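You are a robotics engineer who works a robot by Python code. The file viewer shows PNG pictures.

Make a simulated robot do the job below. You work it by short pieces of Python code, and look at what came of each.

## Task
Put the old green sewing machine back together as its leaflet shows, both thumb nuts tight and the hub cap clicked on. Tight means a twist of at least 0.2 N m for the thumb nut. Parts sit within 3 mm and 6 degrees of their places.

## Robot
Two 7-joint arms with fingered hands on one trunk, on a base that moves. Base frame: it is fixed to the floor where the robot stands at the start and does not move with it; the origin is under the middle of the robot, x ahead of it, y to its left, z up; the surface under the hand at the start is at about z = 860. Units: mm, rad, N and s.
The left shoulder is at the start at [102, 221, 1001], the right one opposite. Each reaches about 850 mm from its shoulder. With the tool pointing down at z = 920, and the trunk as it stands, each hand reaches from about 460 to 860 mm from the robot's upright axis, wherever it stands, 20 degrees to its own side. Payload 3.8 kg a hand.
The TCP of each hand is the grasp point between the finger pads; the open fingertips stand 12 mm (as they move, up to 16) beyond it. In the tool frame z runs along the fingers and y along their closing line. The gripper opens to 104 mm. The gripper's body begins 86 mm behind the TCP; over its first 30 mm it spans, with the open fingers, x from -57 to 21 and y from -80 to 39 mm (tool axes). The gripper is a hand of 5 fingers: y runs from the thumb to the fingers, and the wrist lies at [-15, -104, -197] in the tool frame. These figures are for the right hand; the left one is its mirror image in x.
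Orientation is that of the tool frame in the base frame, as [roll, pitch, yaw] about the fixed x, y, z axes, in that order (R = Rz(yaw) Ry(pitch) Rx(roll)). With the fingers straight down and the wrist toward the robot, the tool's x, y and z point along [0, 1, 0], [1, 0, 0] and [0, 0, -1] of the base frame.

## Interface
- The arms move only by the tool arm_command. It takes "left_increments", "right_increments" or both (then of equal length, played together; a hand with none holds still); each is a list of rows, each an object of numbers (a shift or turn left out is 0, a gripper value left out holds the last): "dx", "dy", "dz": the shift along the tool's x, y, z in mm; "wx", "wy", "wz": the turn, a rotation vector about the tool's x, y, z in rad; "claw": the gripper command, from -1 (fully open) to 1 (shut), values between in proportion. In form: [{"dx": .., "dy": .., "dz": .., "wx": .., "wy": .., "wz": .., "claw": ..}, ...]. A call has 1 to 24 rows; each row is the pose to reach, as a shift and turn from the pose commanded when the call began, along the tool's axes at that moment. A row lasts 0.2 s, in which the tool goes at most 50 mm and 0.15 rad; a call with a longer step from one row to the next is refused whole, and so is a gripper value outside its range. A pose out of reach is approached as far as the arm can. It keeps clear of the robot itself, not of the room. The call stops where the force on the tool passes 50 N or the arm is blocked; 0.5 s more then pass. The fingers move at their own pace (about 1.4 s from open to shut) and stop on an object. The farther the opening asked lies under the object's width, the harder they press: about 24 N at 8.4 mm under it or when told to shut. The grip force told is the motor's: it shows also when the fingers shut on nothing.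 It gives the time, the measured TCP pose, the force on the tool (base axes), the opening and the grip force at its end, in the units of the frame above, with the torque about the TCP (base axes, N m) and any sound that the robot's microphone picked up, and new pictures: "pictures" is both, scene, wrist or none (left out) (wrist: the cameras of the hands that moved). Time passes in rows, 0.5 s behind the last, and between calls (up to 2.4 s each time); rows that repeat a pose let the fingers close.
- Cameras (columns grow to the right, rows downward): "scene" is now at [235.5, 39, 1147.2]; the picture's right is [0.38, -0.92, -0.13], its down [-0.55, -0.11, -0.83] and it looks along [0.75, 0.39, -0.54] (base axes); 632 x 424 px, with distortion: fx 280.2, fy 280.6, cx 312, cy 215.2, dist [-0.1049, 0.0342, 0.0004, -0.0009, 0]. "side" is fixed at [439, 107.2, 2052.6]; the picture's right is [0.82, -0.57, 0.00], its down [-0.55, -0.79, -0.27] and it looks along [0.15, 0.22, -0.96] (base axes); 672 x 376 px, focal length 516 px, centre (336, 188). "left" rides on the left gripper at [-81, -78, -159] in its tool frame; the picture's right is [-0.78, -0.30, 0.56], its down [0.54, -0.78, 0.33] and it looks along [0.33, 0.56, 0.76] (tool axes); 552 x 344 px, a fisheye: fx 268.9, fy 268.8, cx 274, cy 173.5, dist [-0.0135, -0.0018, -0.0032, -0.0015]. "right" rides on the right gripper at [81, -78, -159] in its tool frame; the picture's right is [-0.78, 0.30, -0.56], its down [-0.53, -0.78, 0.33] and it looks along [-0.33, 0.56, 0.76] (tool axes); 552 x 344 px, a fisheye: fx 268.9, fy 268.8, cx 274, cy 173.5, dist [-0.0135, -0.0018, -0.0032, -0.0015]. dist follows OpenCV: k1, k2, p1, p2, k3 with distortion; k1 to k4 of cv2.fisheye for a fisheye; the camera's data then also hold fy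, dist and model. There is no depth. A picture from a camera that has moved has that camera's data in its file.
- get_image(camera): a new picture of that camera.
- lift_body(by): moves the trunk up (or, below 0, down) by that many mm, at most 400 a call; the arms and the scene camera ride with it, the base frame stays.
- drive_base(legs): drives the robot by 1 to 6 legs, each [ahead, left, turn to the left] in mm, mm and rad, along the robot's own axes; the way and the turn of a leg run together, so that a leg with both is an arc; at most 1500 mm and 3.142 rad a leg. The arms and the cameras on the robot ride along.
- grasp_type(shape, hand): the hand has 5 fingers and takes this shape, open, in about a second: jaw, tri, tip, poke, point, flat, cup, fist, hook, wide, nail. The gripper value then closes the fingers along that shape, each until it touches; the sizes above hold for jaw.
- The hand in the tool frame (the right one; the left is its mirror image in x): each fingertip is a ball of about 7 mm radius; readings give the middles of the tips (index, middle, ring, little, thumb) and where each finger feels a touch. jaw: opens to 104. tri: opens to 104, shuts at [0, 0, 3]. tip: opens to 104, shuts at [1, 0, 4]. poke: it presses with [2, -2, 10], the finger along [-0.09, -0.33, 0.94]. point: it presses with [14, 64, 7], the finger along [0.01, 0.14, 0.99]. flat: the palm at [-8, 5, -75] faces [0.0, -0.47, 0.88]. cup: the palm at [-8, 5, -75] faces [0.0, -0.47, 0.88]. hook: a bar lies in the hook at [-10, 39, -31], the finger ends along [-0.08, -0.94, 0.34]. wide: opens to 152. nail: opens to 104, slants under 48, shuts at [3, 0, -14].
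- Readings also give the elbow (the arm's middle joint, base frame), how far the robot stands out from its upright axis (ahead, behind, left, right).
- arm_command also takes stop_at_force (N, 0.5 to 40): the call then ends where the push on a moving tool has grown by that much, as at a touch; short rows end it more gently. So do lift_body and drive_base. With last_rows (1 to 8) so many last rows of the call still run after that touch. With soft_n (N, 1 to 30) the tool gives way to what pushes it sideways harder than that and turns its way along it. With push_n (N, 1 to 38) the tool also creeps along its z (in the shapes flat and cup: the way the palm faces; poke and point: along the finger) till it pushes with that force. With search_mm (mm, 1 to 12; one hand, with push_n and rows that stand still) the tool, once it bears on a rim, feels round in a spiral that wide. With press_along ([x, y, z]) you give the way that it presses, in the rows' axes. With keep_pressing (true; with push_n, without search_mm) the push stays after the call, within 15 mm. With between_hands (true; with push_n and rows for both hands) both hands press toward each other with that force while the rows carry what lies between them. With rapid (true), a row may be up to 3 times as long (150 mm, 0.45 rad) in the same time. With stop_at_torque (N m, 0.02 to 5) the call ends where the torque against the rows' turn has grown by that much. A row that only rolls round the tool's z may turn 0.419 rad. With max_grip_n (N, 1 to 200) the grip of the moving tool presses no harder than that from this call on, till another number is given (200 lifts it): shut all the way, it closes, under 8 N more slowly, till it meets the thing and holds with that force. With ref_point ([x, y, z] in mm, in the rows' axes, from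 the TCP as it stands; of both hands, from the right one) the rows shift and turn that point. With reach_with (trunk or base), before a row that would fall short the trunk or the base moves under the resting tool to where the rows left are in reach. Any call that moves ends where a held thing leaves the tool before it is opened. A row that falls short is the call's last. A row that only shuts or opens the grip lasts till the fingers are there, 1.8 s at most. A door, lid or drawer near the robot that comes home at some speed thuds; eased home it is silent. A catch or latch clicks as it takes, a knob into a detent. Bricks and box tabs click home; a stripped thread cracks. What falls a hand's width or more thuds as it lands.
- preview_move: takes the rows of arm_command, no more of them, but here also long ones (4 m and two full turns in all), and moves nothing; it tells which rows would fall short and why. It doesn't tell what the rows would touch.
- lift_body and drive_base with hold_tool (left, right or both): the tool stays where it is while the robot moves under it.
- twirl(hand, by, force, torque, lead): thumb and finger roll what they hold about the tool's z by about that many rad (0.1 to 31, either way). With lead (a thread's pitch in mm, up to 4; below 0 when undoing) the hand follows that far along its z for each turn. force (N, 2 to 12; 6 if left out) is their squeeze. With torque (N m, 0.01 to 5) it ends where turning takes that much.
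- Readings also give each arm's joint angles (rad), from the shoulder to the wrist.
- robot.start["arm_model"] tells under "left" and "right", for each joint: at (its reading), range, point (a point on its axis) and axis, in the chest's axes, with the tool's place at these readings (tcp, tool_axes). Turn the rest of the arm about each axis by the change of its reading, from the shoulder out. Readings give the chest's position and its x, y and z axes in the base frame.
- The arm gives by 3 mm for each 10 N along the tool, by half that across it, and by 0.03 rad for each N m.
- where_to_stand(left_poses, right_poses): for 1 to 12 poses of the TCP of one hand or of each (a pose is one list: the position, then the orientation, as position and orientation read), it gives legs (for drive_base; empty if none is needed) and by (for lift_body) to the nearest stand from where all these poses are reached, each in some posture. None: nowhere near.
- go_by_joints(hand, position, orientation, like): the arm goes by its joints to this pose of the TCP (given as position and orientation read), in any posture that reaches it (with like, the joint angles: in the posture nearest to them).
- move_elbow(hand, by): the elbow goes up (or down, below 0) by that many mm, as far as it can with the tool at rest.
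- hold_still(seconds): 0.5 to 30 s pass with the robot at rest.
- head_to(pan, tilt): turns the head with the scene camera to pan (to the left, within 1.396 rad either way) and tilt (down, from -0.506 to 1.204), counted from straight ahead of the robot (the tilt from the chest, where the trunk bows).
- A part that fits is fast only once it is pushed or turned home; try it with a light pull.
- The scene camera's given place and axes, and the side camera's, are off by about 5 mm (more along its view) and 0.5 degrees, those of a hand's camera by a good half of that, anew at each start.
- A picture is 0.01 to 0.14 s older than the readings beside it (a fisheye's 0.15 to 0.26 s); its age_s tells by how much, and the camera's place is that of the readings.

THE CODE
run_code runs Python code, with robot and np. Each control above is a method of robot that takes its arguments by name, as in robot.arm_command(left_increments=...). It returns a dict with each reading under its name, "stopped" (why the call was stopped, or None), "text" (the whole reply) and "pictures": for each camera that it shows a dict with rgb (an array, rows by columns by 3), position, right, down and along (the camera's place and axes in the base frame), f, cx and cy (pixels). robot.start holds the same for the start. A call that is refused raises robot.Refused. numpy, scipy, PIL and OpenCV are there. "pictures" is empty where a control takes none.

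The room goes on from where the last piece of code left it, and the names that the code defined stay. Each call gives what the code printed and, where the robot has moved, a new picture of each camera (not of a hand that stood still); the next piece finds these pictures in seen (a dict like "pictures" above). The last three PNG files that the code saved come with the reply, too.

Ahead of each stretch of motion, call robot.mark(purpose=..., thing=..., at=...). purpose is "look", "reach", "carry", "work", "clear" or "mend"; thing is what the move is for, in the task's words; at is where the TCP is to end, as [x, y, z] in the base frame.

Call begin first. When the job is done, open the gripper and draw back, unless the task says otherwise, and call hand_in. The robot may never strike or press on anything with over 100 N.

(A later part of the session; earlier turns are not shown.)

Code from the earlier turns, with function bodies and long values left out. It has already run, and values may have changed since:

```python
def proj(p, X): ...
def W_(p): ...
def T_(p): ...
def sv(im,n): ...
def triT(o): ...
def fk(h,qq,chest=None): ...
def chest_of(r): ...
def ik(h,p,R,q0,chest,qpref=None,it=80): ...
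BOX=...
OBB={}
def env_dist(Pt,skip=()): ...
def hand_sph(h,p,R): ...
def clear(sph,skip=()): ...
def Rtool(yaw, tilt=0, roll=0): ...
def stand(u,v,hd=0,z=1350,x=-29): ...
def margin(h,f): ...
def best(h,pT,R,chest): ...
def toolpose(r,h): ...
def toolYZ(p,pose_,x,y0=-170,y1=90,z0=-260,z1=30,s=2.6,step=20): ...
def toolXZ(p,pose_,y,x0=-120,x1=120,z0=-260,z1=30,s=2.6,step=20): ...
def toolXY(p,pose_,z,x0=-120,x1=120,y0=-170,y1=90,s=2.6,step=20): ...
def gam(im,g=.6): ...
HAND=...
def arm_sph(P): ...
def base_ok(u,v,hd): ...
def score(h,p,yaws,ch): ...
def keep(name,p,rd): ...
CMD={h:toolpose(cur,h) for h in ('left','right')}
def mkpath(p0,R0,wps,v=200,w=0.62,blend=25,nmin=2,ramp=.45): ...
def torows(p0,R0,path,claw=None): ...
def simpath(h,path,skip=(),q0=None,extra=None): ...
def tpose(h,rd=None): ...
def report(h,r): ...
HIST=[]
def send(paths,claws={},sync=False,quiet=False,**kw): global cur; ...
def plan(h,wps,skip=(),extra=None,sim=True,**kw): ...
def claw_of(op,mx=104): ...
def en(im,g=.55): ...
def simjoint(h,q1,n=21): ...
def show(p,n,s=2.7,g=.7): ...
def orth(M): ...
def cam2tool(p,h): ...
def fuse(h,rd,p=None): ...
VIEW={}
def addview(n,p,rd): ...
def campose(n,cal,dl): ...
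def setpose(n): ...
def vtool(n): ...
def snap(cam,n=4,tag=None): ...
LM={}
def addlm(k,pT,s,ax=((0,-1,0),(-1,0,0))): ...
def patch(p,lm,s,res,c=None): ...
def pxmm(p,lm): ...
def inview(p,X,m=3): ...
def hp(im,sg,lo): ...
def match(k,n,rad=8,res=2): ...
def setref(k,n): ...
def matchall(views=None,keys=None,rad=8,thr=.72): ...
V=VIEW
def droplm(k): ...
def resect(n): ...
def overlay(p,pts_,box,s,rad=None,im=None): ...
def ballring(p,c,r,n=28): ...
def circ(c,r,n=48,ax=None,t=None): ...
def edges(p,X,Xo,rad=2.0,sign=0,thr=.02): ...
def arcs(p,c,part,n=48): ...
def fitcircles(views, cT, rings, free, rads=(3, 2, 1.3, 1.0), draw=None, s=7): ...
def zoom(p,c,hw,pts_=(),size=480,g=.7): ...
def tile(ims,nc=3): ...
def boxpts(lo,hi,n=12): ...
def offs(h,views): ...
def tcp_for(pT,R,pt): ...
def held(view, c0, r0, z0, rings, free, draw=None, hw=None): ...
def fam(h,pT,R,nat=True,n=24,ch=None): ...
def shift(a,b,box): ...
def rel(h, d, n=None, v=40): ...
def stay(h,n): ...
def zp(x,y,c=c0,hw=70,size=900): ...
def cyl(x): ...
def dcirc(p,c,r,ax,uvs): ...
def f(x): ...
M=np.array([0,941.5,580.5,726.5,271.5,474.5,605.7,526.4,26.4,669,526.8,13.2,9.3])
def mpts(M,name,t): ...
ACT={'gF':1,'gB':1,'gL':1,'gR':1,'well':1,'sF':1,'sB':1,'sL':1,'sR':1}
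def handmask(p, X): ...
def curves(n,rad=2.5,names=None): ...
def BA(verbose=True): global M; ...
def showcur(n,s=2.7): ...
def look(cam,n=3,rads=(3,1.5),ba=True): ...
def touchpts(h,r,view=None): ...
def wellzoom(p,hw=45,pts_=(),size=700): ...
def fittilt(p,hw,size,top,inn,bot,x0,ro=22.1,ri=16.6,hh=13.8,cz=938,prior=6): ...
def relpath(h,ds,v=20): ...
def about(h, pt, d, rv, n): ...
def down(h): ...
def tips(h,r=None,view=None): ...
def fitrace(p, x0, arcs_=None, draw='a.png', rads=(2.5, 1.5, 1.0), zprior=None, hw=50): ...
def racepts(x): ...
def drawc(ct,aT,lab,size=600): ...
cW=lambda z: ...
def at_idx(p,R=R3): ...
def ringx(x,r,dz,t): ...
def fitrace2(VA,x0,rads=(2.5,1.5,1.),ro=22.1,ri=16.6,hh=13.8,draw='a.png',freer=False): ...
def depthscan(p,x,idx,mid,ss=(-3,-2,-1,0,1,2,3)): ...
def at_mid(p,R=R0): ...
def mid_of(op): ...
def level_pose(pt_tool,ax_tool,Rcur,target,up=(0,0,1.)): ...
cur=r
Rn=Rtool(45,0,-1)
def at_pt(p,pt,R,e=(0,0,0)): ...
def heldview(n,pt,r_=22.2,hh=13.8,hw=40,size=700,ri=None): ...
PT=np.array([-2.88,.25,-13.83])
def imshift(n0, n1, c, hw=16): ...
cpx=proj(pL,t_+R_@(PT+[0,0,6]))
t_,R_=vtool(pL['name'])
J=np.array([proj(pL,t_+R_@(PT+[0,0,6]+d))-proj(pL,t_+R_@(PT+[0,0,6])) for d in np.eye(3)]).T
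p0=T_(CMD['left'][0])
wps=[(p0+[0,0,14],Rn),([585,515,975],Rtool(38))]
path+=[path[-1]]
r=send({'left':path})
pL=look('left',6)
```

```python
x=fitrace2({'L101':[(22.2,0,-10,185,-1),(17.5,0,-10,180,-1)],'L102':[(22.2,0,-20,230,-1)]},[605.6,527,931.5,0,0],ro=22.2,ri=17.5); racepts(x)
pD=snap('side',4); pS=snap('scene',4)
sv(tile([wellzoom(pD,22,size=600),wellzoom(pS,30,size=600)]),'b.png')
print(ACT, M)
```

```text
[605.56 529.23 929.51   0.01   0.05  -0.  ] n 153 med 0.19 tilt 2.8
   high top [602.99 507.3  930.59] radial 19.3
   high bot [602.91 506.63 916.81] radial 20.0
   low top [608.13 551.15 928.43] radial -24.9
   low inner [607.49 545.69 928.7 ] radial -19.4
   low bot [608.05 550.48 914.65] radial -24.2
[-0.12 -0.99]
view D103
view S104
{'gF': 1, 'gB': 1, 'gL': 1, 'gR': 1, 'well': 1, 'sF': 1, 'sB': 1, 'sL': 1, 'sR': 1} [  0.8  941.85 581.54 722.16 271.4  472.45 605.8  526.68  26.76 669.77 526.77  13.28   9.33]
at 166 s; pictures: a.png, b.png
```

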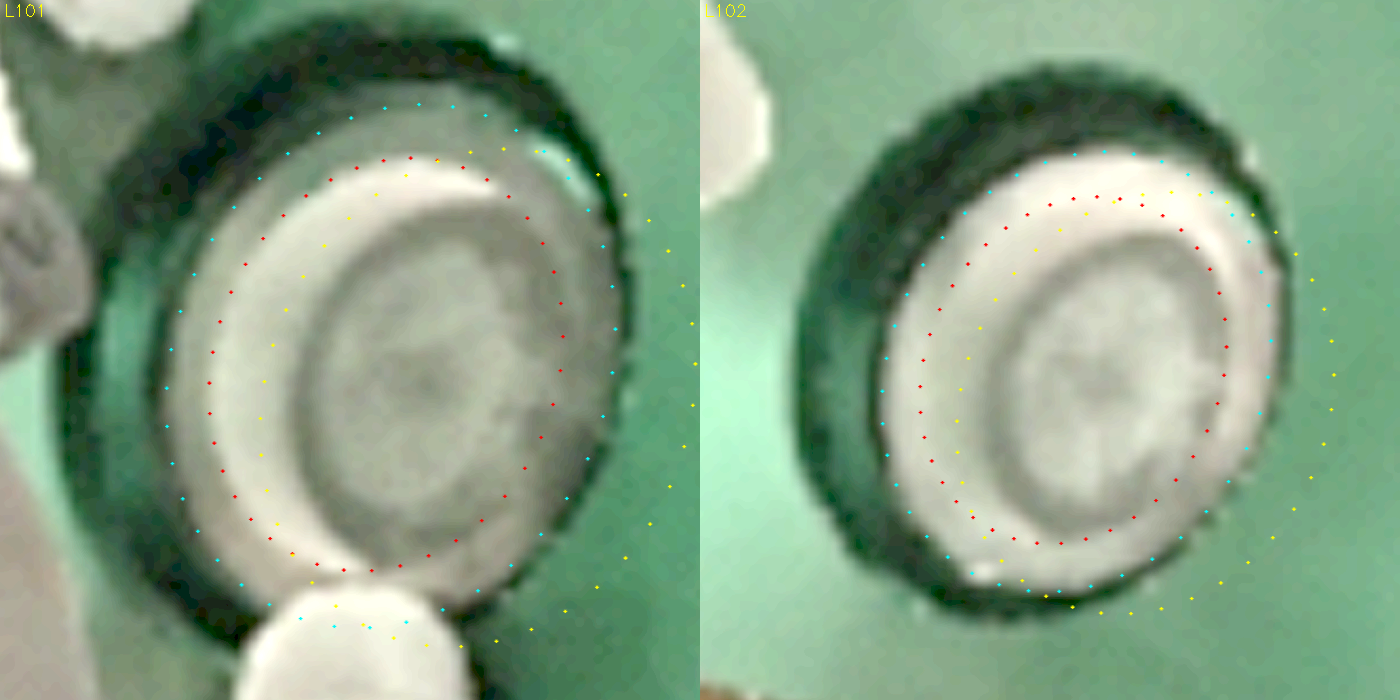

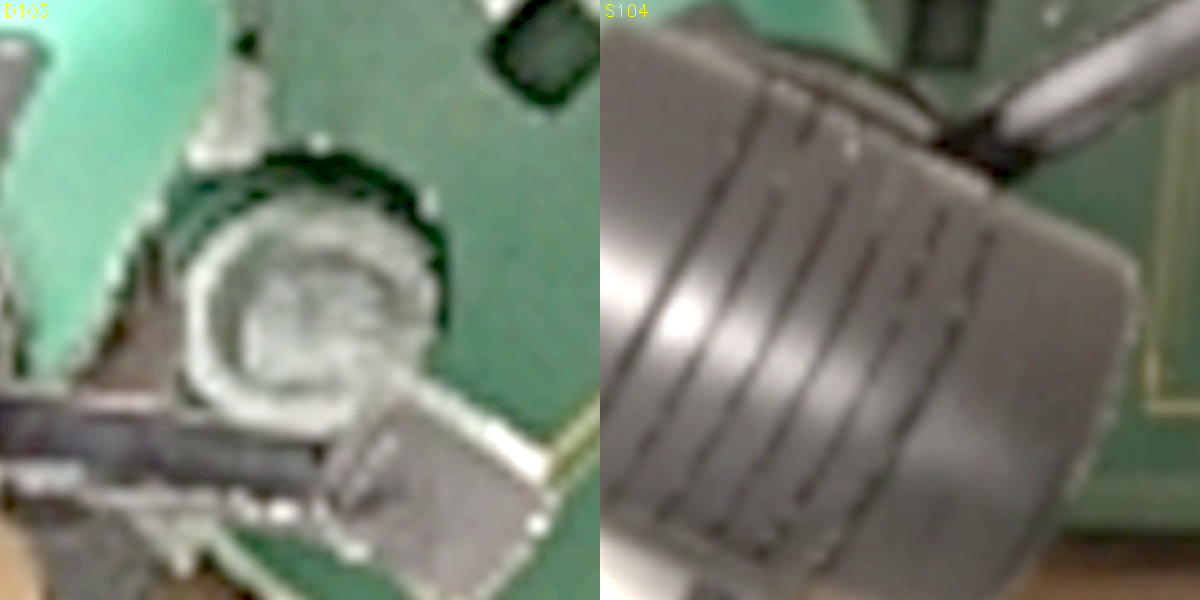

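```python
ch=chest_of(cur)
print(BOX); print(OBB)
for tilt in (-20,-10,0,10,20,30):
    row=[]
    for yaw in (-20,-10,0,15,30,45,60,75):
        R=Rtool(yaw,tilt); pT=tcp_for([605.8,526.9,948],R,[1,0,4]); b=best('right',pT,R,ch)
        row.append('%3d:%s'%(yaw,'   --     ' if b is None else '%4.0f/%2d/%3.0f'%b))
    print('tilt',tilt,' '.join(row))
```

```text
{'table': ([492, -900, 820], [1140, 900, 872]), 'plinth': ([554, 238, 870], [752, 597, 912]), 'bed': ([566, 258, 870], [740, 583, 942]), 'pillar': ([641, 288, 940], [712, 366, 1099]), 'arm': ([654, 360, 1043], [702, 505, 1097]), 'head': ([651, 501, 1010], [705, 560, 1106]), 'foot': ([658, 521, 974], [692, 538, 1010]), 'stud1': ([675, 528, 1100], [681, 534, 1137]), 'stud2': ([675, 459, 1095], [681, 465, 1136]), 'boss1': ([663, 379, 1095], [687, 403, 1111]), 'boss2': ([663, 316, 1095], [687, 340, 1111]), 'shaft': ([669, 250, 1056], [683, 290, 1069]), 'shirt': ([635, 640, 1035], [1100, 900, 1900]), 'wall': ([1135, -900, 0], [1300, 1300, 2400]), 'rack': ([1020, -600, 1420], [1140, 280, 1800]), 'pressbase': ([650, -700, 860], [1100, -255, 900]), 'platen': ([668, -680, 860], [925, -268, 925]), 'wheel': ([775, 297, 870], [880, 402, 905]), 'pins': ([836, -30, 870], [875, 85, 945]), 'bspool': ([885, 60, 870], [915, 92, 922]), 'yspool': ([658, -168, 870], [688, -137, 922]), 'railR': ([497, -239, 870], [920, -227, 883]), 'railL': ([497, 617, 870], [920, 629, 883])}
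{'leaflet': (array([1013.,  -27.,  996.]), array([[ 0.5 ,  0.  ,  0.86],
       [ 0.  ,  1.  ,  0.  ],
       [-0.86,  0.  ,  0.5 ]]), array([152., 211.,   3.])), 'lid': (array([ 850., -460., 1128.]), array([[-0.6,  0. ,  0.8],
       [ 0. ,  1. ,  0. ],
       [-0.8,  0. , -0.6]]), array([140., 205.,  20.]))}
tilt -20 -20:  -6/ 8/ 82 -10:  -2/ 8/ 98   0:   4/12/115  15:   8/20/130  30:   8/21/136  45:   8/24/140  60:   8/20/132  75:  11/19/114
tilt -10 -20:  -2/12/106 -10:  -0/14/120   0:   2/18/124  15:   4/25/131  30:   1/24/130  45:  -3/21/122  60:  -4/20/105  75:  -3/24/ 84
tilt 0 -20:   2/14/124 -10:   2/21/128   0:   2/25/131  15:   0/26/131  30:  -4/23/118  45: -13/21/102  60: -16/24/ 77  75: -17/23/ 55
tilt 10 -20:   6/24/140 -10:   3/25/139   0:   2/24/137  15:  -2/22/121  30: -11/20/ 98  45: -16/23/ 71  60: -18/24/ 49  75: -27/24/ 32
tilt 20 -20:   9/23/157 -10:   5/22/148   0:   2/23/136  15:  -3/18/106  30: -12/14/ 75  45: -18/23/ 42  60: -18/10/ 23  75: -31/ 0/ 12
tilt 30 -20:  15/21/164 -10:   8/19/148   0:   3/17/128  15:  -4/14/ 94  30: -10/15/ 60  45: -20/ 7/ 20  60: -33/ 0/  0  75: -52/ 0/ -7
at 166 s; pictures: none, as the robot has not moved
```

```python
for tilt in (-20,-25,-30):
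    row=[]
    for yaw in (30,45,60,75,90):
        R=Rtool(yaw,tilt); b=best('right',tcp_for([605.8,526.9,948],R,[1,0,4]),R,ch); b2=best('right',tcp_for([880.3,450.9,883.5],R,[1,0,4]),R,ch)
        row.append('%3d:%s|%s'%(yaw,'   --     ' if b is None else '%4.0f/%2d/%3.0f'%b,'   --     ' if b2 is None else '%4.0f/%2d/%3.0f'%b2))
    print('tilt',tilt,' '.join(row))
print({k:(v.get('gone'),T_(v['X']).round(1) if 'X' in v else None) for k,v in LM.items()})
```

```text
tilt -20  30:   8/21/136|   8/ 4/ 18  45:   8/24/140|  -2/ 6/ 17  60:   8/20/132|   7/ 8/ 24  75:  11/19/114|  11/ 9/ 40  90:  15/19/ 86|   6/15/ 55
tilt -25  30:  12/21/139|   3/ 0/  9  45:  13/24/148| -12/ 0/ 12  60:  15/20/145|  16/ 2/ 11  75:  18/19/128|  14/ 7/ 26  90:  21/15/100|  -5/14/ 43
tilt -30  30:  16/20/142|   1/ 0/ -1  45:  19/22/158|  -4/ 0/  1  60:  20/22/157|   7/ 0/ -2  75:  23/20/143|  14/ 2/ 12  90:  24/15/114| -15/ 8/ 30
{'feltL': (None, None), 'discL': (None, None), 'feltR': (None, None), 'plate': (None, None), 'gBR': (None, None), 'boss1': (None, None), 'lf0': (None, None), 'lf1': (None, None), 'lf2': (None, None), 'lf3': (None, None), 'lf4': (None, None), 'lf5': (None, None), 'lf6': (None, None), 'lf7': (None, None), 'lf8': (None, None), 'lf9': (None, None), 'lf10': (None, None), 'lf11': (None, None), 'lf12': (None, None), 'lf13': (None, None), 'lf14': (None, None), 'lf15': (None, None), 'gFR': (None, None), 'discR': (None, None), 'pinkA': (None, None), 'pinkB': (None, None), 'boss2': (None, None), 'gFL': (None, None), 'feedtop': (None, None), 'gBL': (None, None)}
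at 166 s; pictures: none, as the robot has not moved
```

```python
Rp=Rtool(75,-22); PP=[1,0,4]
print(T_(CMD['right'][0]),cur['right_joint angles'])
pa=plan('right',[at_pt([900,451,960],PP,Rp),at_pt([888,451,915],PP,Rp),at_pt([880.3,450.9,897],PP,Rp),at_pt([880.3,450.9,883.5],PP,Rp)],v=120,blend=15)
q1=simpath('right',pa)
def sim_from(h,start,q0,wps,skip=(),extra=None,**kw):
    path=mkpath(W_(start[0]),start[1],[(W_(a),b) for a,b in wps],**kw); return path,simpath(h,path,skip,q0=q0,extra=extra)
Rw=Rtool(65,-22)
for name,wps in {'over':[at_pt([886,451,915],PP,Rp),at_pt([905,451,990],PP,Rp),at_pt([890,440,1165],PP,Rp),at_pt([700,420,1175],PP,Rtool(70,-15)),at_pt([590,470,1150],PP,Rw),at_pt([590,515,1000],PP,Rw),at_pt([605.8,527,965],PP,Rw),at_pt([605.8,527,948],PP,Rw)]}.items():
    pb,q2=sim_from('right',at_pt([880.3,450.9,883.5],PP,Rp),q1,wps,v=220,blend=30)
pl=plan('left',[([560,600,1000],Rtool(20)),([545,745,990],Rtool(-30))],v=200,blend=40)
```

```text
[ 880.  451. 1000.] [1.316, 0.606, -1.611, 1.239, 1.463, -0.684, -0.056]
 sim right rows 10 ik True hand (0.4, 'arm', 25, 7) arm (17.7, 'pillar', 9, 9) jmargin 0.81 elbow [ 635.  126. 1236.] q [ 1.16  0.5  -1.75  1.15  0.94 -0.39 -0.02]
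 preview: every row is in reach
 sim right rows 10 ik True hand (0.4, 'arm', 25, 7) arm (17.7, 'pillar', 9, 9) jmargin 0.81 elbow [ 635.  126. 1236.] q [ 1.16  0.5  -1.75  1.15  0.94 -0.39 -0.02]
 sim right rows 21 ik True hand (1.9, 'arm', 25, 1) arm (23.0, 'pillar', 9, 0) jmargin 0.12 elbow [ 646.  190. 1272.] q [ 1.35  0.29 -2.02  1.95  0.36 -1.23  1.17]
 sim left rows 12 ik True hand (22.5, 'head', 15, 0) arm (160.7, 'head', 11, 0) jmargin 0.14 elbow [ 136.  822. 1231.] q [-0.11  1.18 -0.18  2.    1.4  -0.9  -0.53]
 preview: every row is in reach
at 166 s; pictures: scene, side
```

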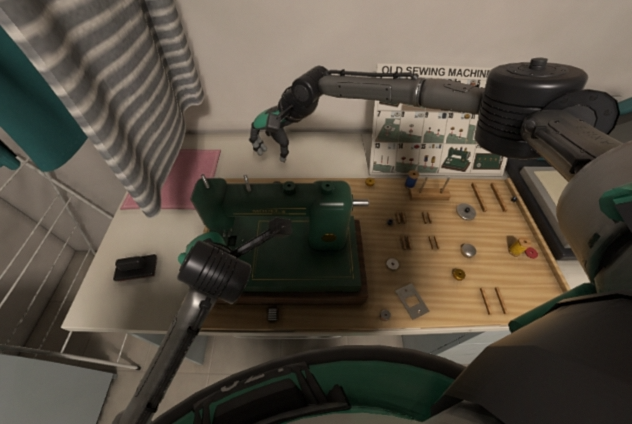

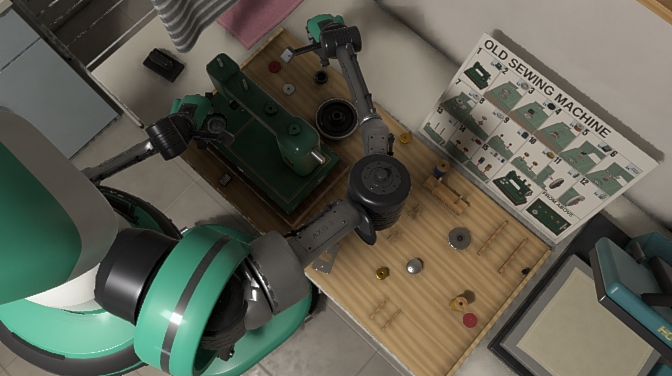

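```python
Rp=Rtool(75,-20)
robot.mark(purpose='reach',thing='bobbin case',at=W_(at_pt([880.3,450.9,883.5],PP,Rp)[0]).tolist())
r=robot.grasp_type(shape='tip',hand='right'); cur=r; HIST.append(r); print(r['right_fingertips'])
pa=plan('right',[at_pt([915,445,965],PP,Rp),at_pt([905,445,918],PP,Rp)],v=90,blend=15)
simpath('right',mkpath(*pa[-1],[(W_(at_pt([880.3,450.9,883.5],PP,Rp)[0]),Rp)],v=40),q0=simpath('right',pa))
pl=plan('left',[([560,600,1000],Rtool(20)),([540,735,990],Rtool(-20))],v=200,blend=40)
print(len(pa),len(pl))
r=send({'right':pa+[pa[-1]]*3,'left':pl},{'right':claw_of(42)})
print(r['right_fingertips'])
pR=look('right',4); show(pR,'a.png',2.2)
```

```text
[[-0.1, 57.5, 2.0], [-9.3, -2.6, -42.3], [-24.9, -6.6, -55.2], [-36.4, -7.8, -62.4], [0.3, -58.9, 1.1]]
 sim right rows 9 ik True hand (23.4, 'arm', 25, 8) arm (54.2, 'pillar', 9, 8) jmargin 0.85 elbow [ 641.  124. 1251.] q [ 1.22  0.52 -1.71  1.11  1.24 -0.44 -0.29]
 preview: every row is in reach
 sim right rows 9 ik True hand (23.4, 'arm', 25, 8) arm (54.2, 'pillar', 9, 8) jmargin 0.85 elbow [ 641.  124. 1251.] q [ 1.22  0.52 -1.71  1.11  1.24 -0.44 -0.29]
 sim right rows 8 ik True hand (9.9, 'arm', 25, 5) arm (21.9, 'pillar', 8, 7) jmargin 0.84 elbow [ 634.  127. 1234.] q [ 1.15  0.5  -1.73  1.12  1.07 -0.39 -0.13]
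 sim left rows 11 ik True hand (22.4, 'head', 15, 0) arm (160.5, 'head', 11, 0) jmargin 0.14 elbow [ 123.  819. 1234.] q [-0.24  1.19 -0.11  2.11  1.2  -0.84 -0.22]
 preview: every row is in reach
9 11
right t=169.8 T [904.17 443.42 922.  ] yaw 74.7 z [ 0.33 -0.09 -0.94] F [0.77 0.23 0.  ] Tq [-0.   -0.01  0.01] open 42.5 grip 0.0 stop: None | cmd-meas [0.41 1.69 0.1 ] 0.44
    {"left joints allow a turn about the tool's z of": [3.142, -1.92], "right joints allow a turn about the tool's z of": [0.0, 0.0]}
left t=169.8 T [539.16 736.11 988.7 ] yaw -19.8 z [ 0.01 -0.   -1.  ] F [0.14 0.17 0.2 ] Tq [ 0.03 -0.01  0.  ] open 52.7 grip 0.0 stop: None | cmd-meas [ 0.84 -1.11  1.3 ] 0.53
    {"left joints allow a turn about the tool's z of": [3.142, -1.92], "right joints allow a turn about the tool's z of": [0.0, 0.0]}
[[-0.1, 28.0, 4.4], [-8.8, -4.5, -46.9], [-24.9, -6.6, -55.2], [-36.4, -7.8, -62.4], [-0.5, -29.6, 2.3]]
view R105
 tcp [904.6  443.46 922.78] cmd-act [-0.02  1.65 -0.68] tilt [325.95 -92.29] pts 2 crv 0
at 170 s; pictures: scene, right, left, side, a.png
```

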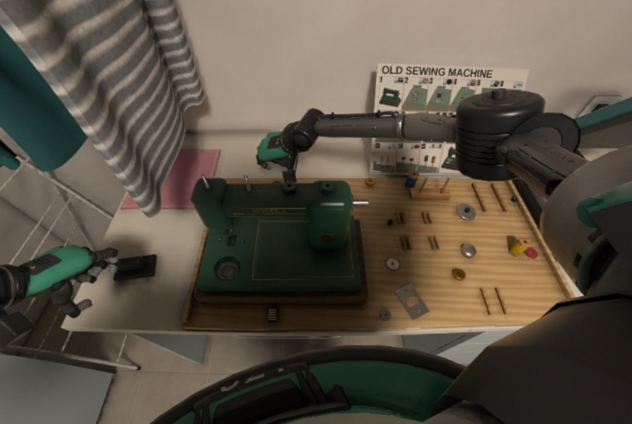

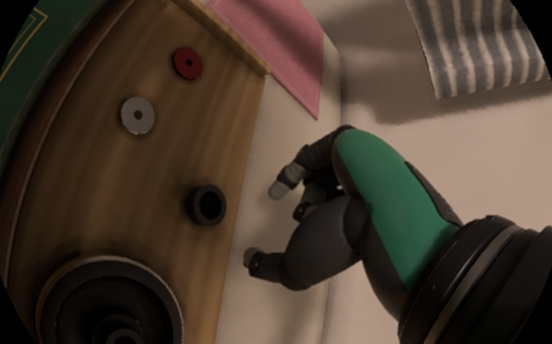

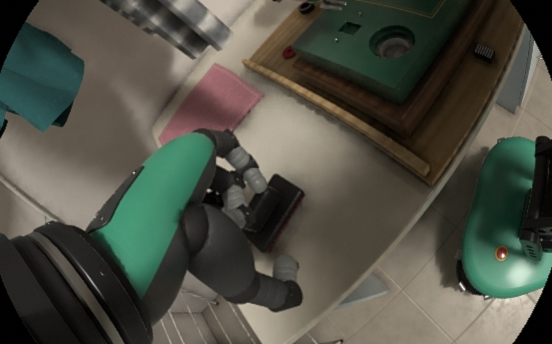

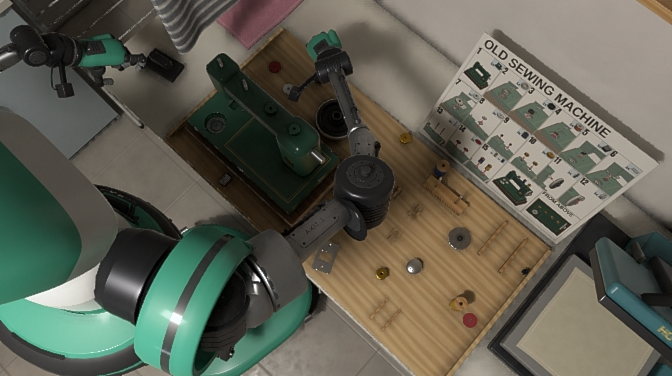

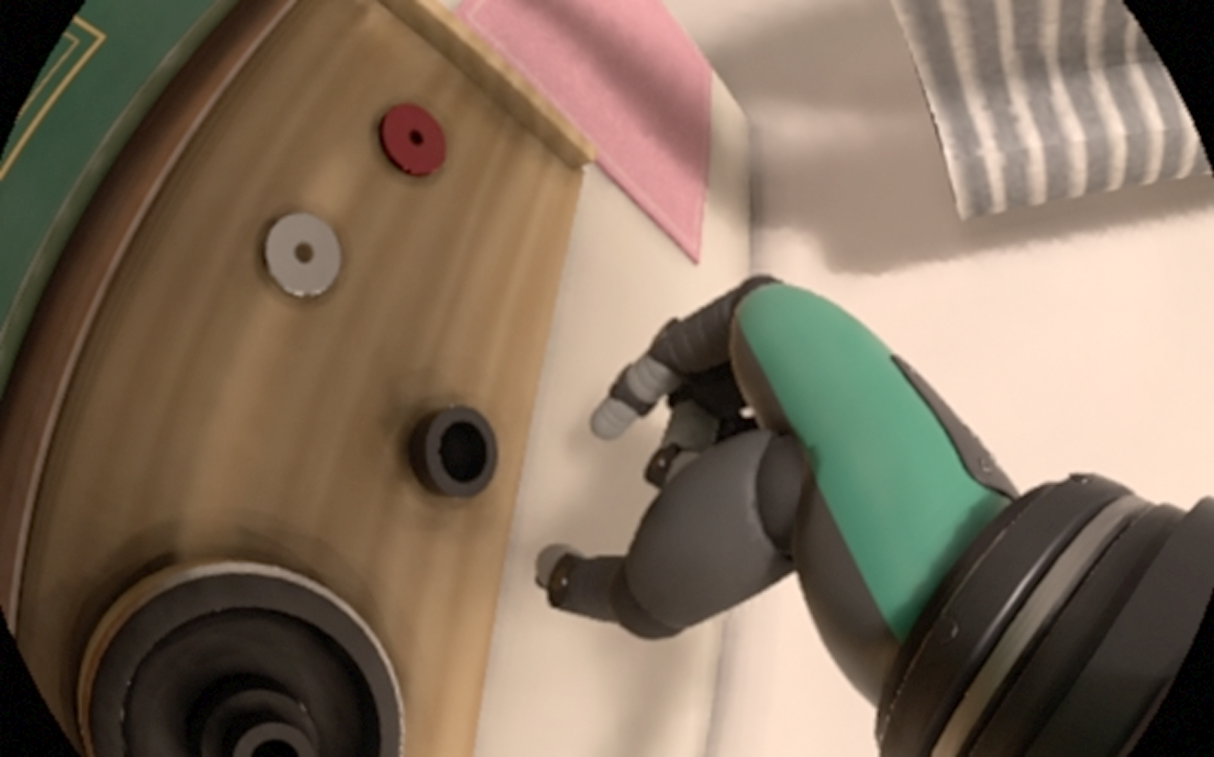

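```python
X=W_([880.3,450.9,883.6]); vs=[]
for n in VIEW:
    if n[0]=='R':
        p=V[n]; d=np.linalg.norm(np.array(p['position'])-X)
        if inview(p,X,10) and not handmask(p,X[None])[0]: print(n,d.round(),T_(p['position'])); vs.append(n)
vs=[n for n in vs if np.linalg.norm(np.array(V[n]['position'])-X)<480]
rings={'top':[16,883.6,{'*':'far'},1],'in':[10.4,'top.z',{'*':'all'},1],'bot':['top.r',872.4,{'*':'near'},1]}
par=fitcircles(vs,[880.3,450.9],rings,['u','v','top.z','top.r','in.r','bot.z'],draw='a.png')
par=fitcircles(['R105'],[880.3,450.9],rings,['u','v','top.z','top.r','in.r'],draw='b.png')
```

```text
R4 688.0 [ 447.55  432.54 1418.67]
R5 614.0 [ 608.25  577.9  1419.1 ]
R6 512.0 [ 643.3   401.63 1335.18]
R7 520.0 [ 727.42  230.51 1328.99]
R8 391.0 [ 728.32  233.71 1171.68]
R9 334.0 [ 727.91  233.81 1086.58]
R11 316.0 [ 725.4   231.83 1051.16]
R15 301.0 [ 772.19  422.52 1162.55]
R105 211.0 [ 757.74  401.55 1047.86]
{'u': 880.23, 'v': 450.34, 'top.z': 883.69, 'top.r': 16.15, 'in.r': 10.45, 'bot.z': 873.3} n 473 med 0.20
{'u': 880.64, 'v': 450.15, 'top.z': 883.51, 'top.r': 16.19, 'in.r': 10.78} n 96 med 0.12
at 170 s; pictures: a.png, b.png
```

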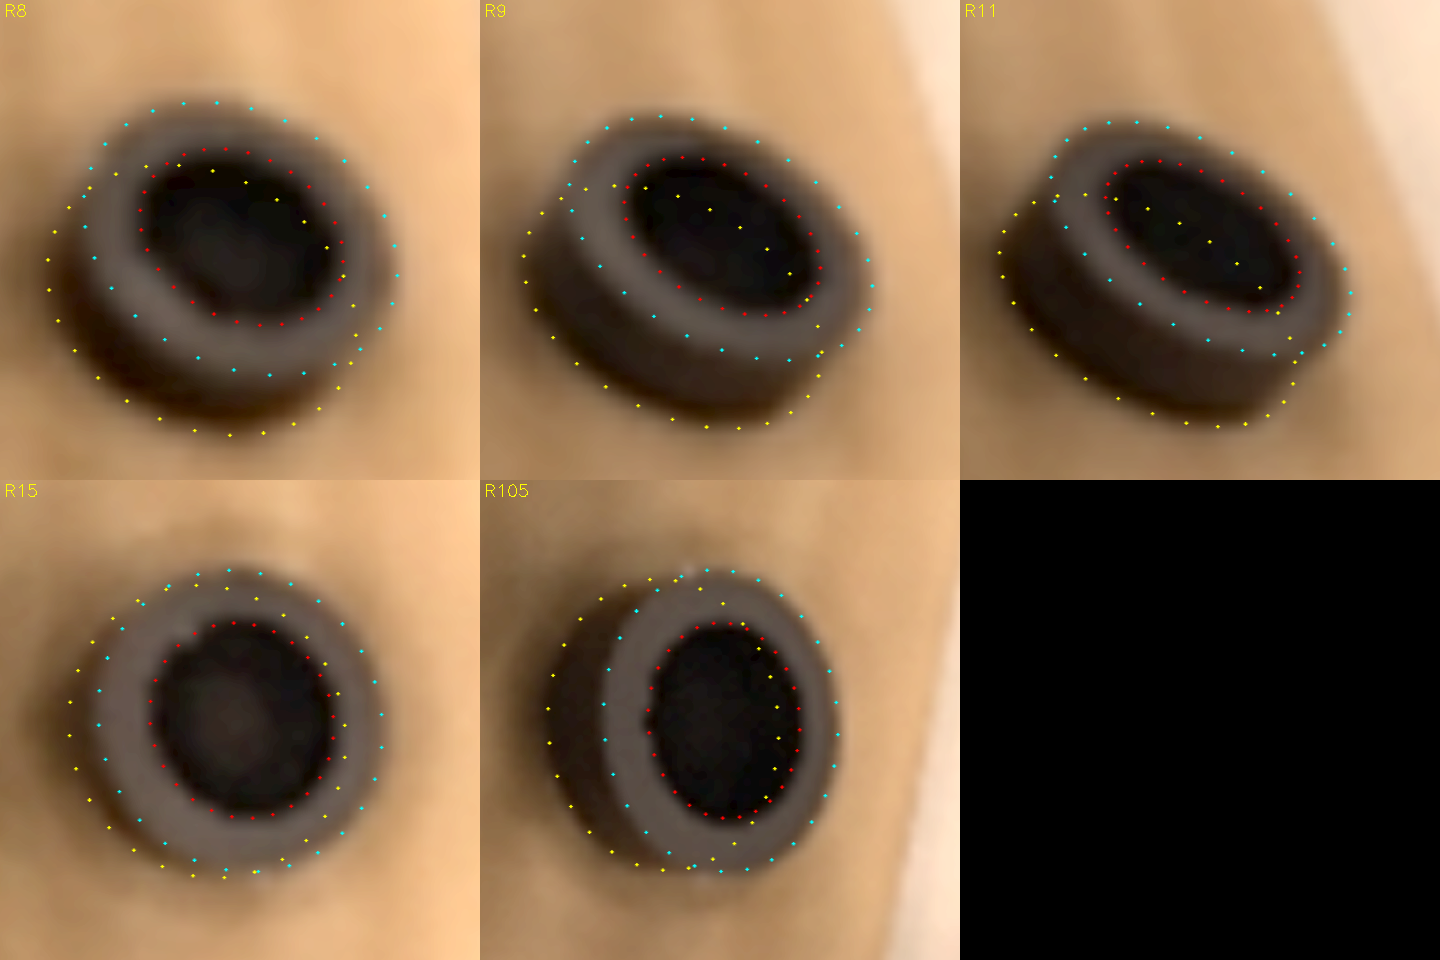

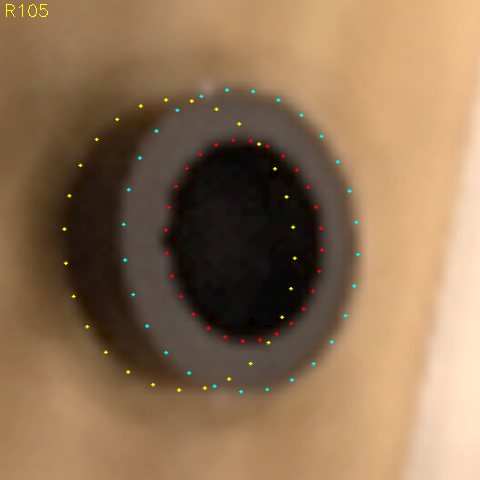

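```python
CC=np.array([880.4,450.25,883.6]); PP=[0.2,0,3.6]
path=plan('right',[at_pt([887,448.8,893],PP,Rp),at_pt(CC+[0,.3,-.4],PP,Rp)],v=24,blend=4,sim=False); path+=[path[-1]]*2
r=send({'right':path},stop_at_force=6)
pR=look('right',4); tp=tips('right',view=pR['name']); print(tp[[0,4]],r.get('right_touch'))
rings={'top':[16.15,883.6,{'*':'far'},1],'in':[10.8,'top.z',{'*':'all'},1],'bot':['top.r',872.6,{'*':'near'},1]}
par=fitcircles([pR['name']],CC[:2],rings,['u','v'],draw='a.png')
t_,R_=vtool(pR['name']); print('case in tool',R_.T@(W_([par['u'],par['v'],883.6])-t_))
```

```text
right t=172.7 T [880.47 447.89 887.1 ] yaw 74.7 z [ 0.33 -0.09 -0.94] F [ 0.66 -0.25 -0.2 ] Tq [0.   0.01 0.02] open 42.5 grip 0.0 stop: None | cmd-meas [-1.08  2.93 -0.45] 0.44
    {'left_mean force': [-0.09, -0.24, 0.49], 'right_mean force': [-0.06, 0.29, 0.1], "right joints allow a turn about the tool's z of": [0.0, 0.0]}
view R106
 tcp [879.65 448.23 886.2 ] cmd-act [-0.26  2.59  0.45] tilt [325.77 -92.68] pts 2 crv 8
[[888.54 474.81 881.98]
 [873.07 419.34 884.32]] None
{'u': 880.76, 'v': 450.57} n 95 med 0.12
case in tool [0.44 2.56 2.59]
at 173 s; pictures: scene, right, side, a.png
```

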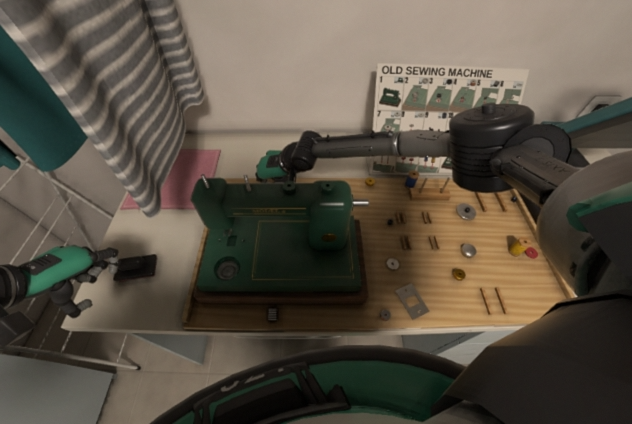

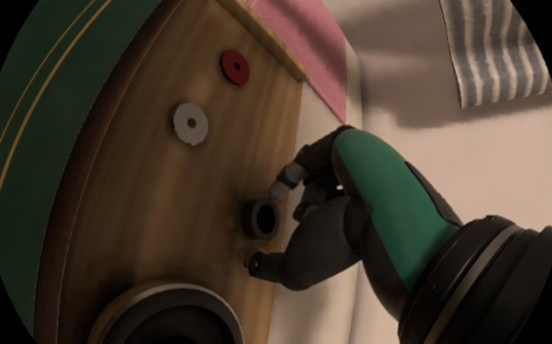

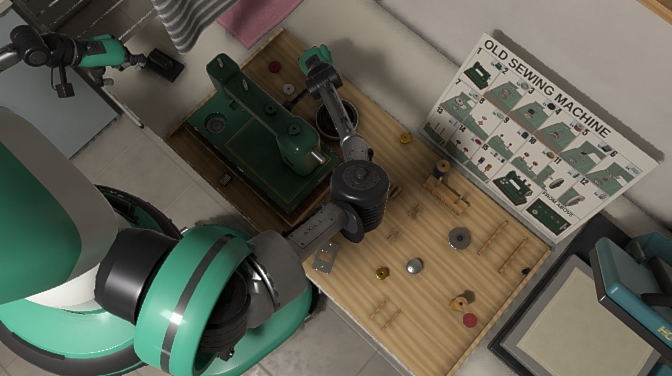

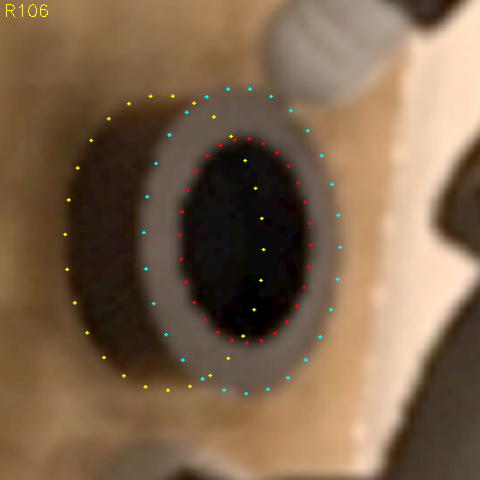

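```python
path=rel('right',[.55,2.1,.3],2); path+=[path[-1]]*5
r=send({'right':path},{'right':1.0},max_grip_n=6)
pR=look('right',6); tp=tips('right',view=pR['name']); print(tp[[0,4]],r['right_fingertips'],r.get('right_touch'))
rings={'top':[16.15,883.6,{'*':(-50,40)},1],'in':[10.8,'top.z',{'*':'all'},1],'bot':['top.r',872.6,{'*':(130,220)},1],'tn':['top.r','top.z',{'*':(130,220)},-1]}
par=fitcircles([pR['name']],CC[:2],rings,['u','v'],draw='a.png')
t_,R_=vtool(pR['name']); PTc=R_.T@(W_([par['u'],par['v'],883.6])-t_); print('case in tool',PTc); AXc=R_.T@[0,0,1.]; Rpick=pR['name']
```

```text
right t=174.6 T [880.61 451.65 887.6 ] yaw 74.7 z [ 0.33 -0.09 -0.94] F [-0.25  0.26  0.2 ] Tq [-0.02 -0.01 -0.04] open 29.7 grip 6.0 stop: None | cmd-meas [-0.67  1.27 -0.65] 0.44
    {'left_mean force': [-0.01, -0.02, 0.08], 'right_mean force': [0.06, 0.07, -0.13], 'right_touch': [[1.3, 15.8, 3.8], None, None, None, [-0.9, -16.4, 3.4]], "right joints allow a turn about the tool's z of": [0.0, 0.0]}
view R107
 tcp [881.11 451.54 886.43] cmd-act [-1.17  1.38  0.52] tilt [325.22 -91.58] pts 2 crv 9
[[887.62 471.   881.9 ]
 [875.94 429.42 883.93]] [[0.4, 20.5, 4.6], [-8.4, -3.7, -56.3], [-25.2, -7.1, -63.7], [-36.0, -7.1, -69.5], [0.1, -22.7, 2.7]] [[1.3, 15.8, 3.8], None, None, None, [-0.9, -16.4, 3.4]]
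{'u': 881.57, 'v': 451.52} n 81 med 0.18
case in tool [0.53 0.11 2.81]
at 175 s; pictures: scene, right, side, a.png
```

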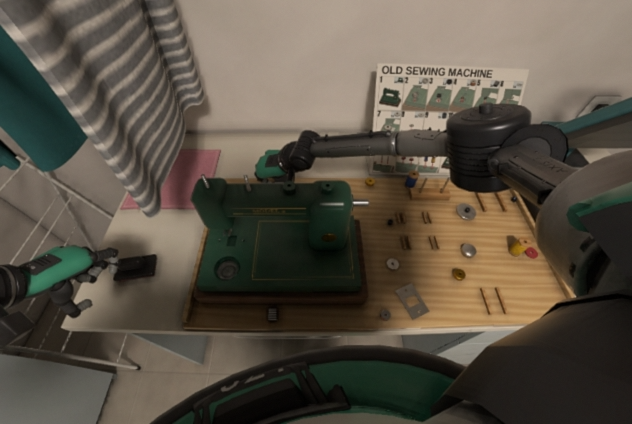

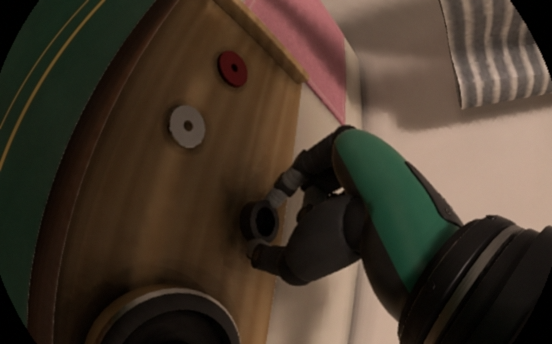

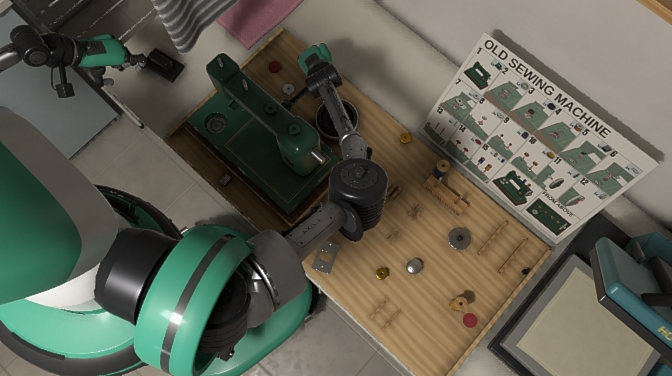

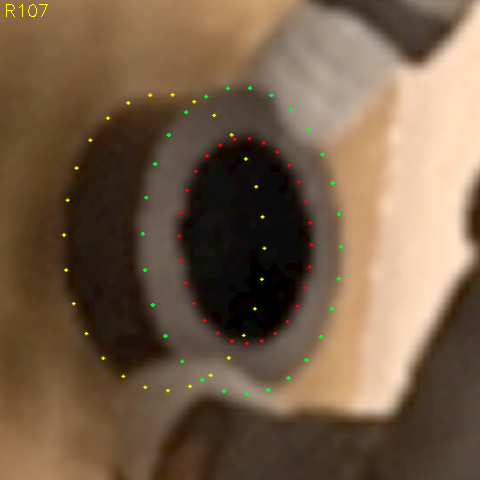

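```python
Rw=Rtool(72,-20); EX=[[0.5,0,8,18]]
wps=[at_pt([884,450.5,892],PTc,Rp),at_pt([908,444,925],PTc,Rp),at_pt([915,432,1010],PTc,Rp),at_pt([880,420,1140],PTc,Rp),at_pt([740,415,1160],PTc,Rp),at_pt([610,440,1150],PTc,Rw),at_pt([588,505,1040],PTc,Rw),at_pt([603,526,975],PTc,Rw),at_pt([605.8,527,958],PTc,Rw)]
path=plan('right',wps,extra=EX,v=200,blend=22,skip=('table',)); print(len(path))
qq=np.array(cur['right_joint angles']); ch=chest_of(cur)
for p_,R in path:
    qq,o=ik('right',p_,R,qq,ch); P=fk('right',qq,ch)[2]; hs=np.vstack([hand_sph('right',p_,R),np.r_[p_+R@np.array(EX[0][:3]),18]])
    print(T_(p_).round(),qq,'%.2f'%margin('right',qq),clear(hs,('table',)),clear(arm_sph(P))[:2],T_(P[3]).round())
```

```text
sim right rows 22 ik True hand (-6.9, 'bed', 28, 21) arm (27.5, 'pillar', 8, 0) jmargin 0.06 elbow [ 644.  158. 1258.] q [ 1.28  0.4  -1.92  1.99  0.35 -1.13  0.97]
 preview: every row is in reach
22
[884. 451. 894.] [ 1.16  0.5  -1.72  1.12  1.09 -0.4  -0.16] 0.84 (9.4, 'arm', 25) (27.5, 'pillar') [ 636.  127. 1237.]
[898. 447. 915.] [ 1.21  0.52 -1.72  1.12  1.19 -0.43 -0.24] 0.84 (16.9, 'arm', 25) (46.8, 'pillar') [ 640.  124. 1249.]
[909. 441. 950.] [ 1.26  0.56 -1.71  1.17  1.26 -0.48 -0.29] 0.86 (26.6, 'pillar', 25) (73.3, 'pillar') [ 644.  113. 1265.]
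[912. 436. 988.] [ 1.33  0.62 -1.69  1.25  1.28 -0.55 -0.29] 0.87 (29.8, 'pillar', 25) (100.7, 'pillar') [ 647.   99. 1283.]
[ 911.  431. 1026.] [ 1.39  0.67 -1.68  1.34  1.29 -0.61 -0.27] 0.89 (49.6, 'pillar', 25) (128.2, 'pillar') [ 647.   85. 1300.]
[ 901.  427. 1063.] [ 1.45  0.72 -1.67  1.45  1.29 -0.68 -0.23] 0.90 (76.7, 'boss1', 25) (153.3, 'pillar') [ 646.   70. 1317.]
[ 891.  424. 1100.] [ 1.51  0.77 -1.65  1.53  1.3  -0.75 -0.2 ] 0.92 (104.6, 'boss1', 25) (180.4, 'pillar') [ 643.   58. 1332.]
[ 880.  421. 1135.] [ 1.57  0.81 -1.62  1.61  1.32 -0.82 -0.18] 0.91 (135.1, 'boss1', 25) (206.9, 'boss2') [ 640.   47. 1346.]
[ 847.  419. 1147.] [ 1.59  0.87 -1.63  1.75  1.27 -0.86 -0.07] 0.76 (132.4, 'pillar', 24) (207.7, 'boss2') [ 634.   32. 1352.]
[ 809.  417. 1153.] [ 1.61  0.92 -1.63  1.91  1.2  -0.9   0.06] 0.60 (101.5, 'arm', 28) (204.8, 'boss2') [ 627.   18. 1355.]
[ 771.  416. 1158.] [ 1.63  0.96 -1.63  2.05  1.14 -0.95  0.17] 0.46 (71.1, 'arm', 28) (207.3, 'boss2') [ 622.    8. 1358.]
[ 733.  417. 1162.] [ 1.64  0.98 -1.63  2.18  1.09 -1.01  0.29] 0.33 (47.9, 'boss1', 28) (210.9, 'boss2') [ 619.    3. 1360.]
[ 695.  424. 1159.] [ 1.64  0.95 -1.63  2.29  1.01 -1.08  0.44] 0.23 (24.5, 'stud2', 28) (212.1, 'boss2') [ 623.    9. 1360.]
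[ 657.  431. 1156.] [ 1.63  0.9  -1.64  2.38  0.94 -1.16  0.58] 0.14 (17.2, 'stud2', 28) (218.3, 'boss2') [ 629.   22. 1360.]
[ 620.  438. 1153.] [ 1.63  0.83 -1.64  2.45  0.89 -1.25  0.72] 0.06 (39.4, 'stud2', 28) (224.9, 'boss2') [ 638.   42. 1359.]
[ 605.  454. 1129.] [ 1.58  0.73 -1.69  2.43  0.78 -1.28  0.81] 0.08 (34.9, 'arm', 28) (206.3, 'boss2') [ 647.   68. 1347.]
[ 598.  474. 1096.] [ 1.51  0.64 -1.75  2.37  0.67 -1.28  0.87] 0.15 (35.7, 'arm', 28) (178.5, 'boss2') [ 653.   95. 1329.]
[ 592.  493. 1063.] [ 1.45  0.55 -1.8   2.29  0.57 -1.28  0.92] 0.23 (29.1, 'head', 20) (152.7, 'boss2') [ 655.  121. 1310.]
[ 591.  509. 1029.] [ 1.39  0.48 -1.85  2.19  0.49 -1.25  0.95] 0.32 (25.4, 'head', 13) (126.0, 'boss2') [ 653.  140. 1291.]
[599. 521. 994.] [ 1.33  0.43 -1.89  2.09  0.42 -1.19  0.96] 0.43 (16.9, 'head', 13) (100.2, 'pillar') [ 649.  151. 1274.]
[604. 526. 969.] [ 1.29  0.41 -1.91  2.01  0.37 -1.14  0.97] 0.50 (1.5, 'bed', 28) (82.2, 'pillar') [ 645.  156. 1262.]
[605. 527. 961.] [ 1.28  0.4  -1.92  1.99  0.35 -1.13  0.97] 0.52 (-6.9, 'bed', 28) (76.4, 'pillar') [ 644.  158. 1258.]
at 175 s; pictures: scene, side
```

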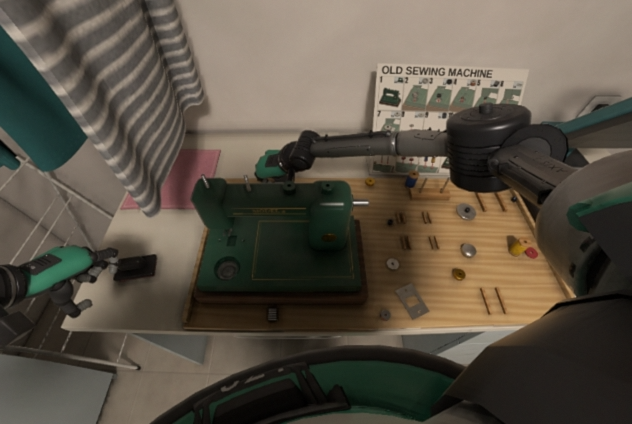

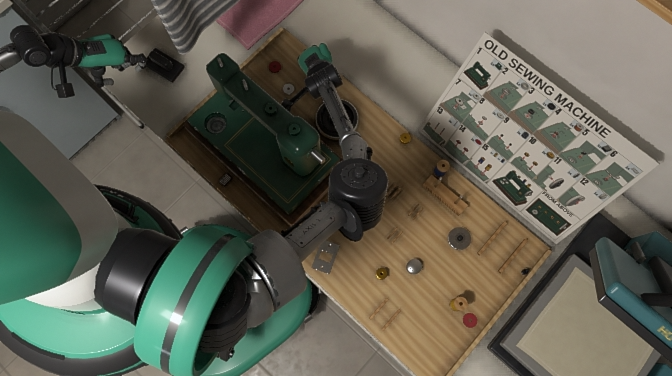

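```python
import inspect
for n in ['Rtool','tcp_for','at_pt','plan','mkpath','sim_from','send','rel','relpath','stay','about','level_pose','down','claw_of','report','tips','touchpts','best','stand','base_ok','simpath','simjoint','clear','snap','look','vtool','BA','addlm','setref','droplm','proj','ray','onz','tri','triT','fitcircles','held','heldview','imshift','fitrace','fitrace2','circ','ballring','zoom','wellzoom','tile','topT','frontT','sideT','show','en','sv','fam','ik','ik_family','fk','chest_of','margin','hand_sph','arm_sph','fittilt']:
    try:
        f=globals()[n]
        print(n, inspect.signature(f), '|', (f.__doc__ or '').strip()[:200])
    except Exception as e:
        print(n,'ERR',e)
print(len(path))
print(T_(CMD['right'][0]) if isinstance(CMD['right'],(tuple,list)) else CMD['right'])
print(cur.keys())
```

```text
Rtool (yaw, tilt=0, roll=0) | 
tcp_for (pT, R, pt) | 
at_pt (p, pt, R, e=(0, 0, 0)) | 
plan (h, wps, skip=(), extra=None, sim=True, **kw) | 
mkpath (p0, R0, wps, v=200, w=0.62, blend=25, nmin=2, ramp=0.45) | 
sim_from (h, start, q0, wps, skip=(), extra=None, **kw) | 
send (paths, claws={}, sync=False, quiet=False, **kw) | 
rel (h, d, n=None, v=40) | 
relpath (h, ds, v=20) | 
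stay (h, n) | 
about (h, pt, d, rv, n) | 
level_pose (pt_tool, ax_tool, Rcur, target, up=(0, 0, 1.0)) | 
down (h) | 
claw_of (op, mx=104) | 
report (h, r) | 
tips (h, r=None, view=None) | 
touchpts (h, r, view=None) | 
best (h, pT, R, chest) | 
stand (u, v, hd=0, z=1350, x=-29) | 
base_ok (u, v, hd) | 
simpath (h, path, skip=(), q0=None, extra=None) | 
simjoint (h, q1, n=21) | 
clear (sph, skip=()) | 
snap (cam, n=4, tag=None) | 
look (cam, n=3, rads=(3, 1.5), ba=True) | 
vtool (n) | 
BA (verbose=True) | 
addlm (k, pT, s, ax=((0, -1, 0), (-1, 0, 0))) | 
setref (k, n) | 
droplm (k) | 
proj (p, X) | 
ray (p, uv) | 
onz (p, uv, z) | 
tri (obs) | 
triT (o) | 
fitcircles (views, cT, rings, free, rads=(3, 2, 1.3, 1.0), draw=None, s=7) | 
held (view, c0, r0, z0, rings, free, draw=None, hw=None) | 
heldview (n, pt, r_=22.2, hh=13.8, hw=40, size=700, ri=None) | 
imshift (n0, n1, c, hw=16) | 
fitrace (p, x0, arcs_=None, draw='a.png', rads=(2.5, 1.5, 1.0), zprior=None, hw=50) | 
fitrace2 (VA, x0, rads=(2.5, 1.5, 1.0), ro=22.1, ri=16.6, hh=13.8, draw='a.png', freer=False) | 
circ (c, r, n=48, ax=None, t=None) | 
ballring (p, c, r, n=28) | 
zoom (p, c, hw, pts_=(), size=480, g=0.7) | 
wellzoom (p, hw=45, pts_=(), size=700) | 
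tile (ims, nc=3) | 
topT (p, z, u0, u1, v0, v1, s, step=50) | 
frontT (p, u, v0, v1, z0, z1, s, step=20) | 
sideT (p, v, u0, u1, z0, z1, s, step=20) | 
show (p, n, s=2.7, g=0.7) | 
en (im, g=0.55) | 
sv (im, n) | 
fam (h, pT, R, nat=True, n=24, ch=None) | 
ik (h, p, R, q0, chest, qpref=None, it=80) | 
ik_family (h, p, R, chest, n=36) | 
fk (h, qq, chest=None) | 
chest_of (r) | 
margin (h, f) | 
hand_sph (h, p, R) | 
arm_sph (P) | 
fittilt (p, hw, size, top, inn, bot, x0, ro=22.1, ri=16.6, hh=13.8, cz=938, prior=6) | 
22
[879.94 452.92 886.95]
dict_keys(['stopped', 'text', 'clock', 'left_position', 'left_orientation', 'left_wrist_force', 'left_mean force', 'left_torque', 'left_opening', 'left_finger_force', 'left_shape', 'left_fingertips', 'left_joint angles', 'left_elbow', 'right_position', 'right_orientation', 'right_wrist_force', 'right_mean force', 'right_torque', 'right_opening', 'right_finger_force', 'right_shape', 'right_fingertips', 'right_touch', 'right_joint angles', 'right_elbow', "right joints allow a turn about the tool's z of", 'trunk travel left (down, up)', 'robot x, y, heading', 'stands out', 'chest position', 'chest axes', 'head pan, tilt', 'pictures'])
at 175 s; pictures: none, as the robot has not moved
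```

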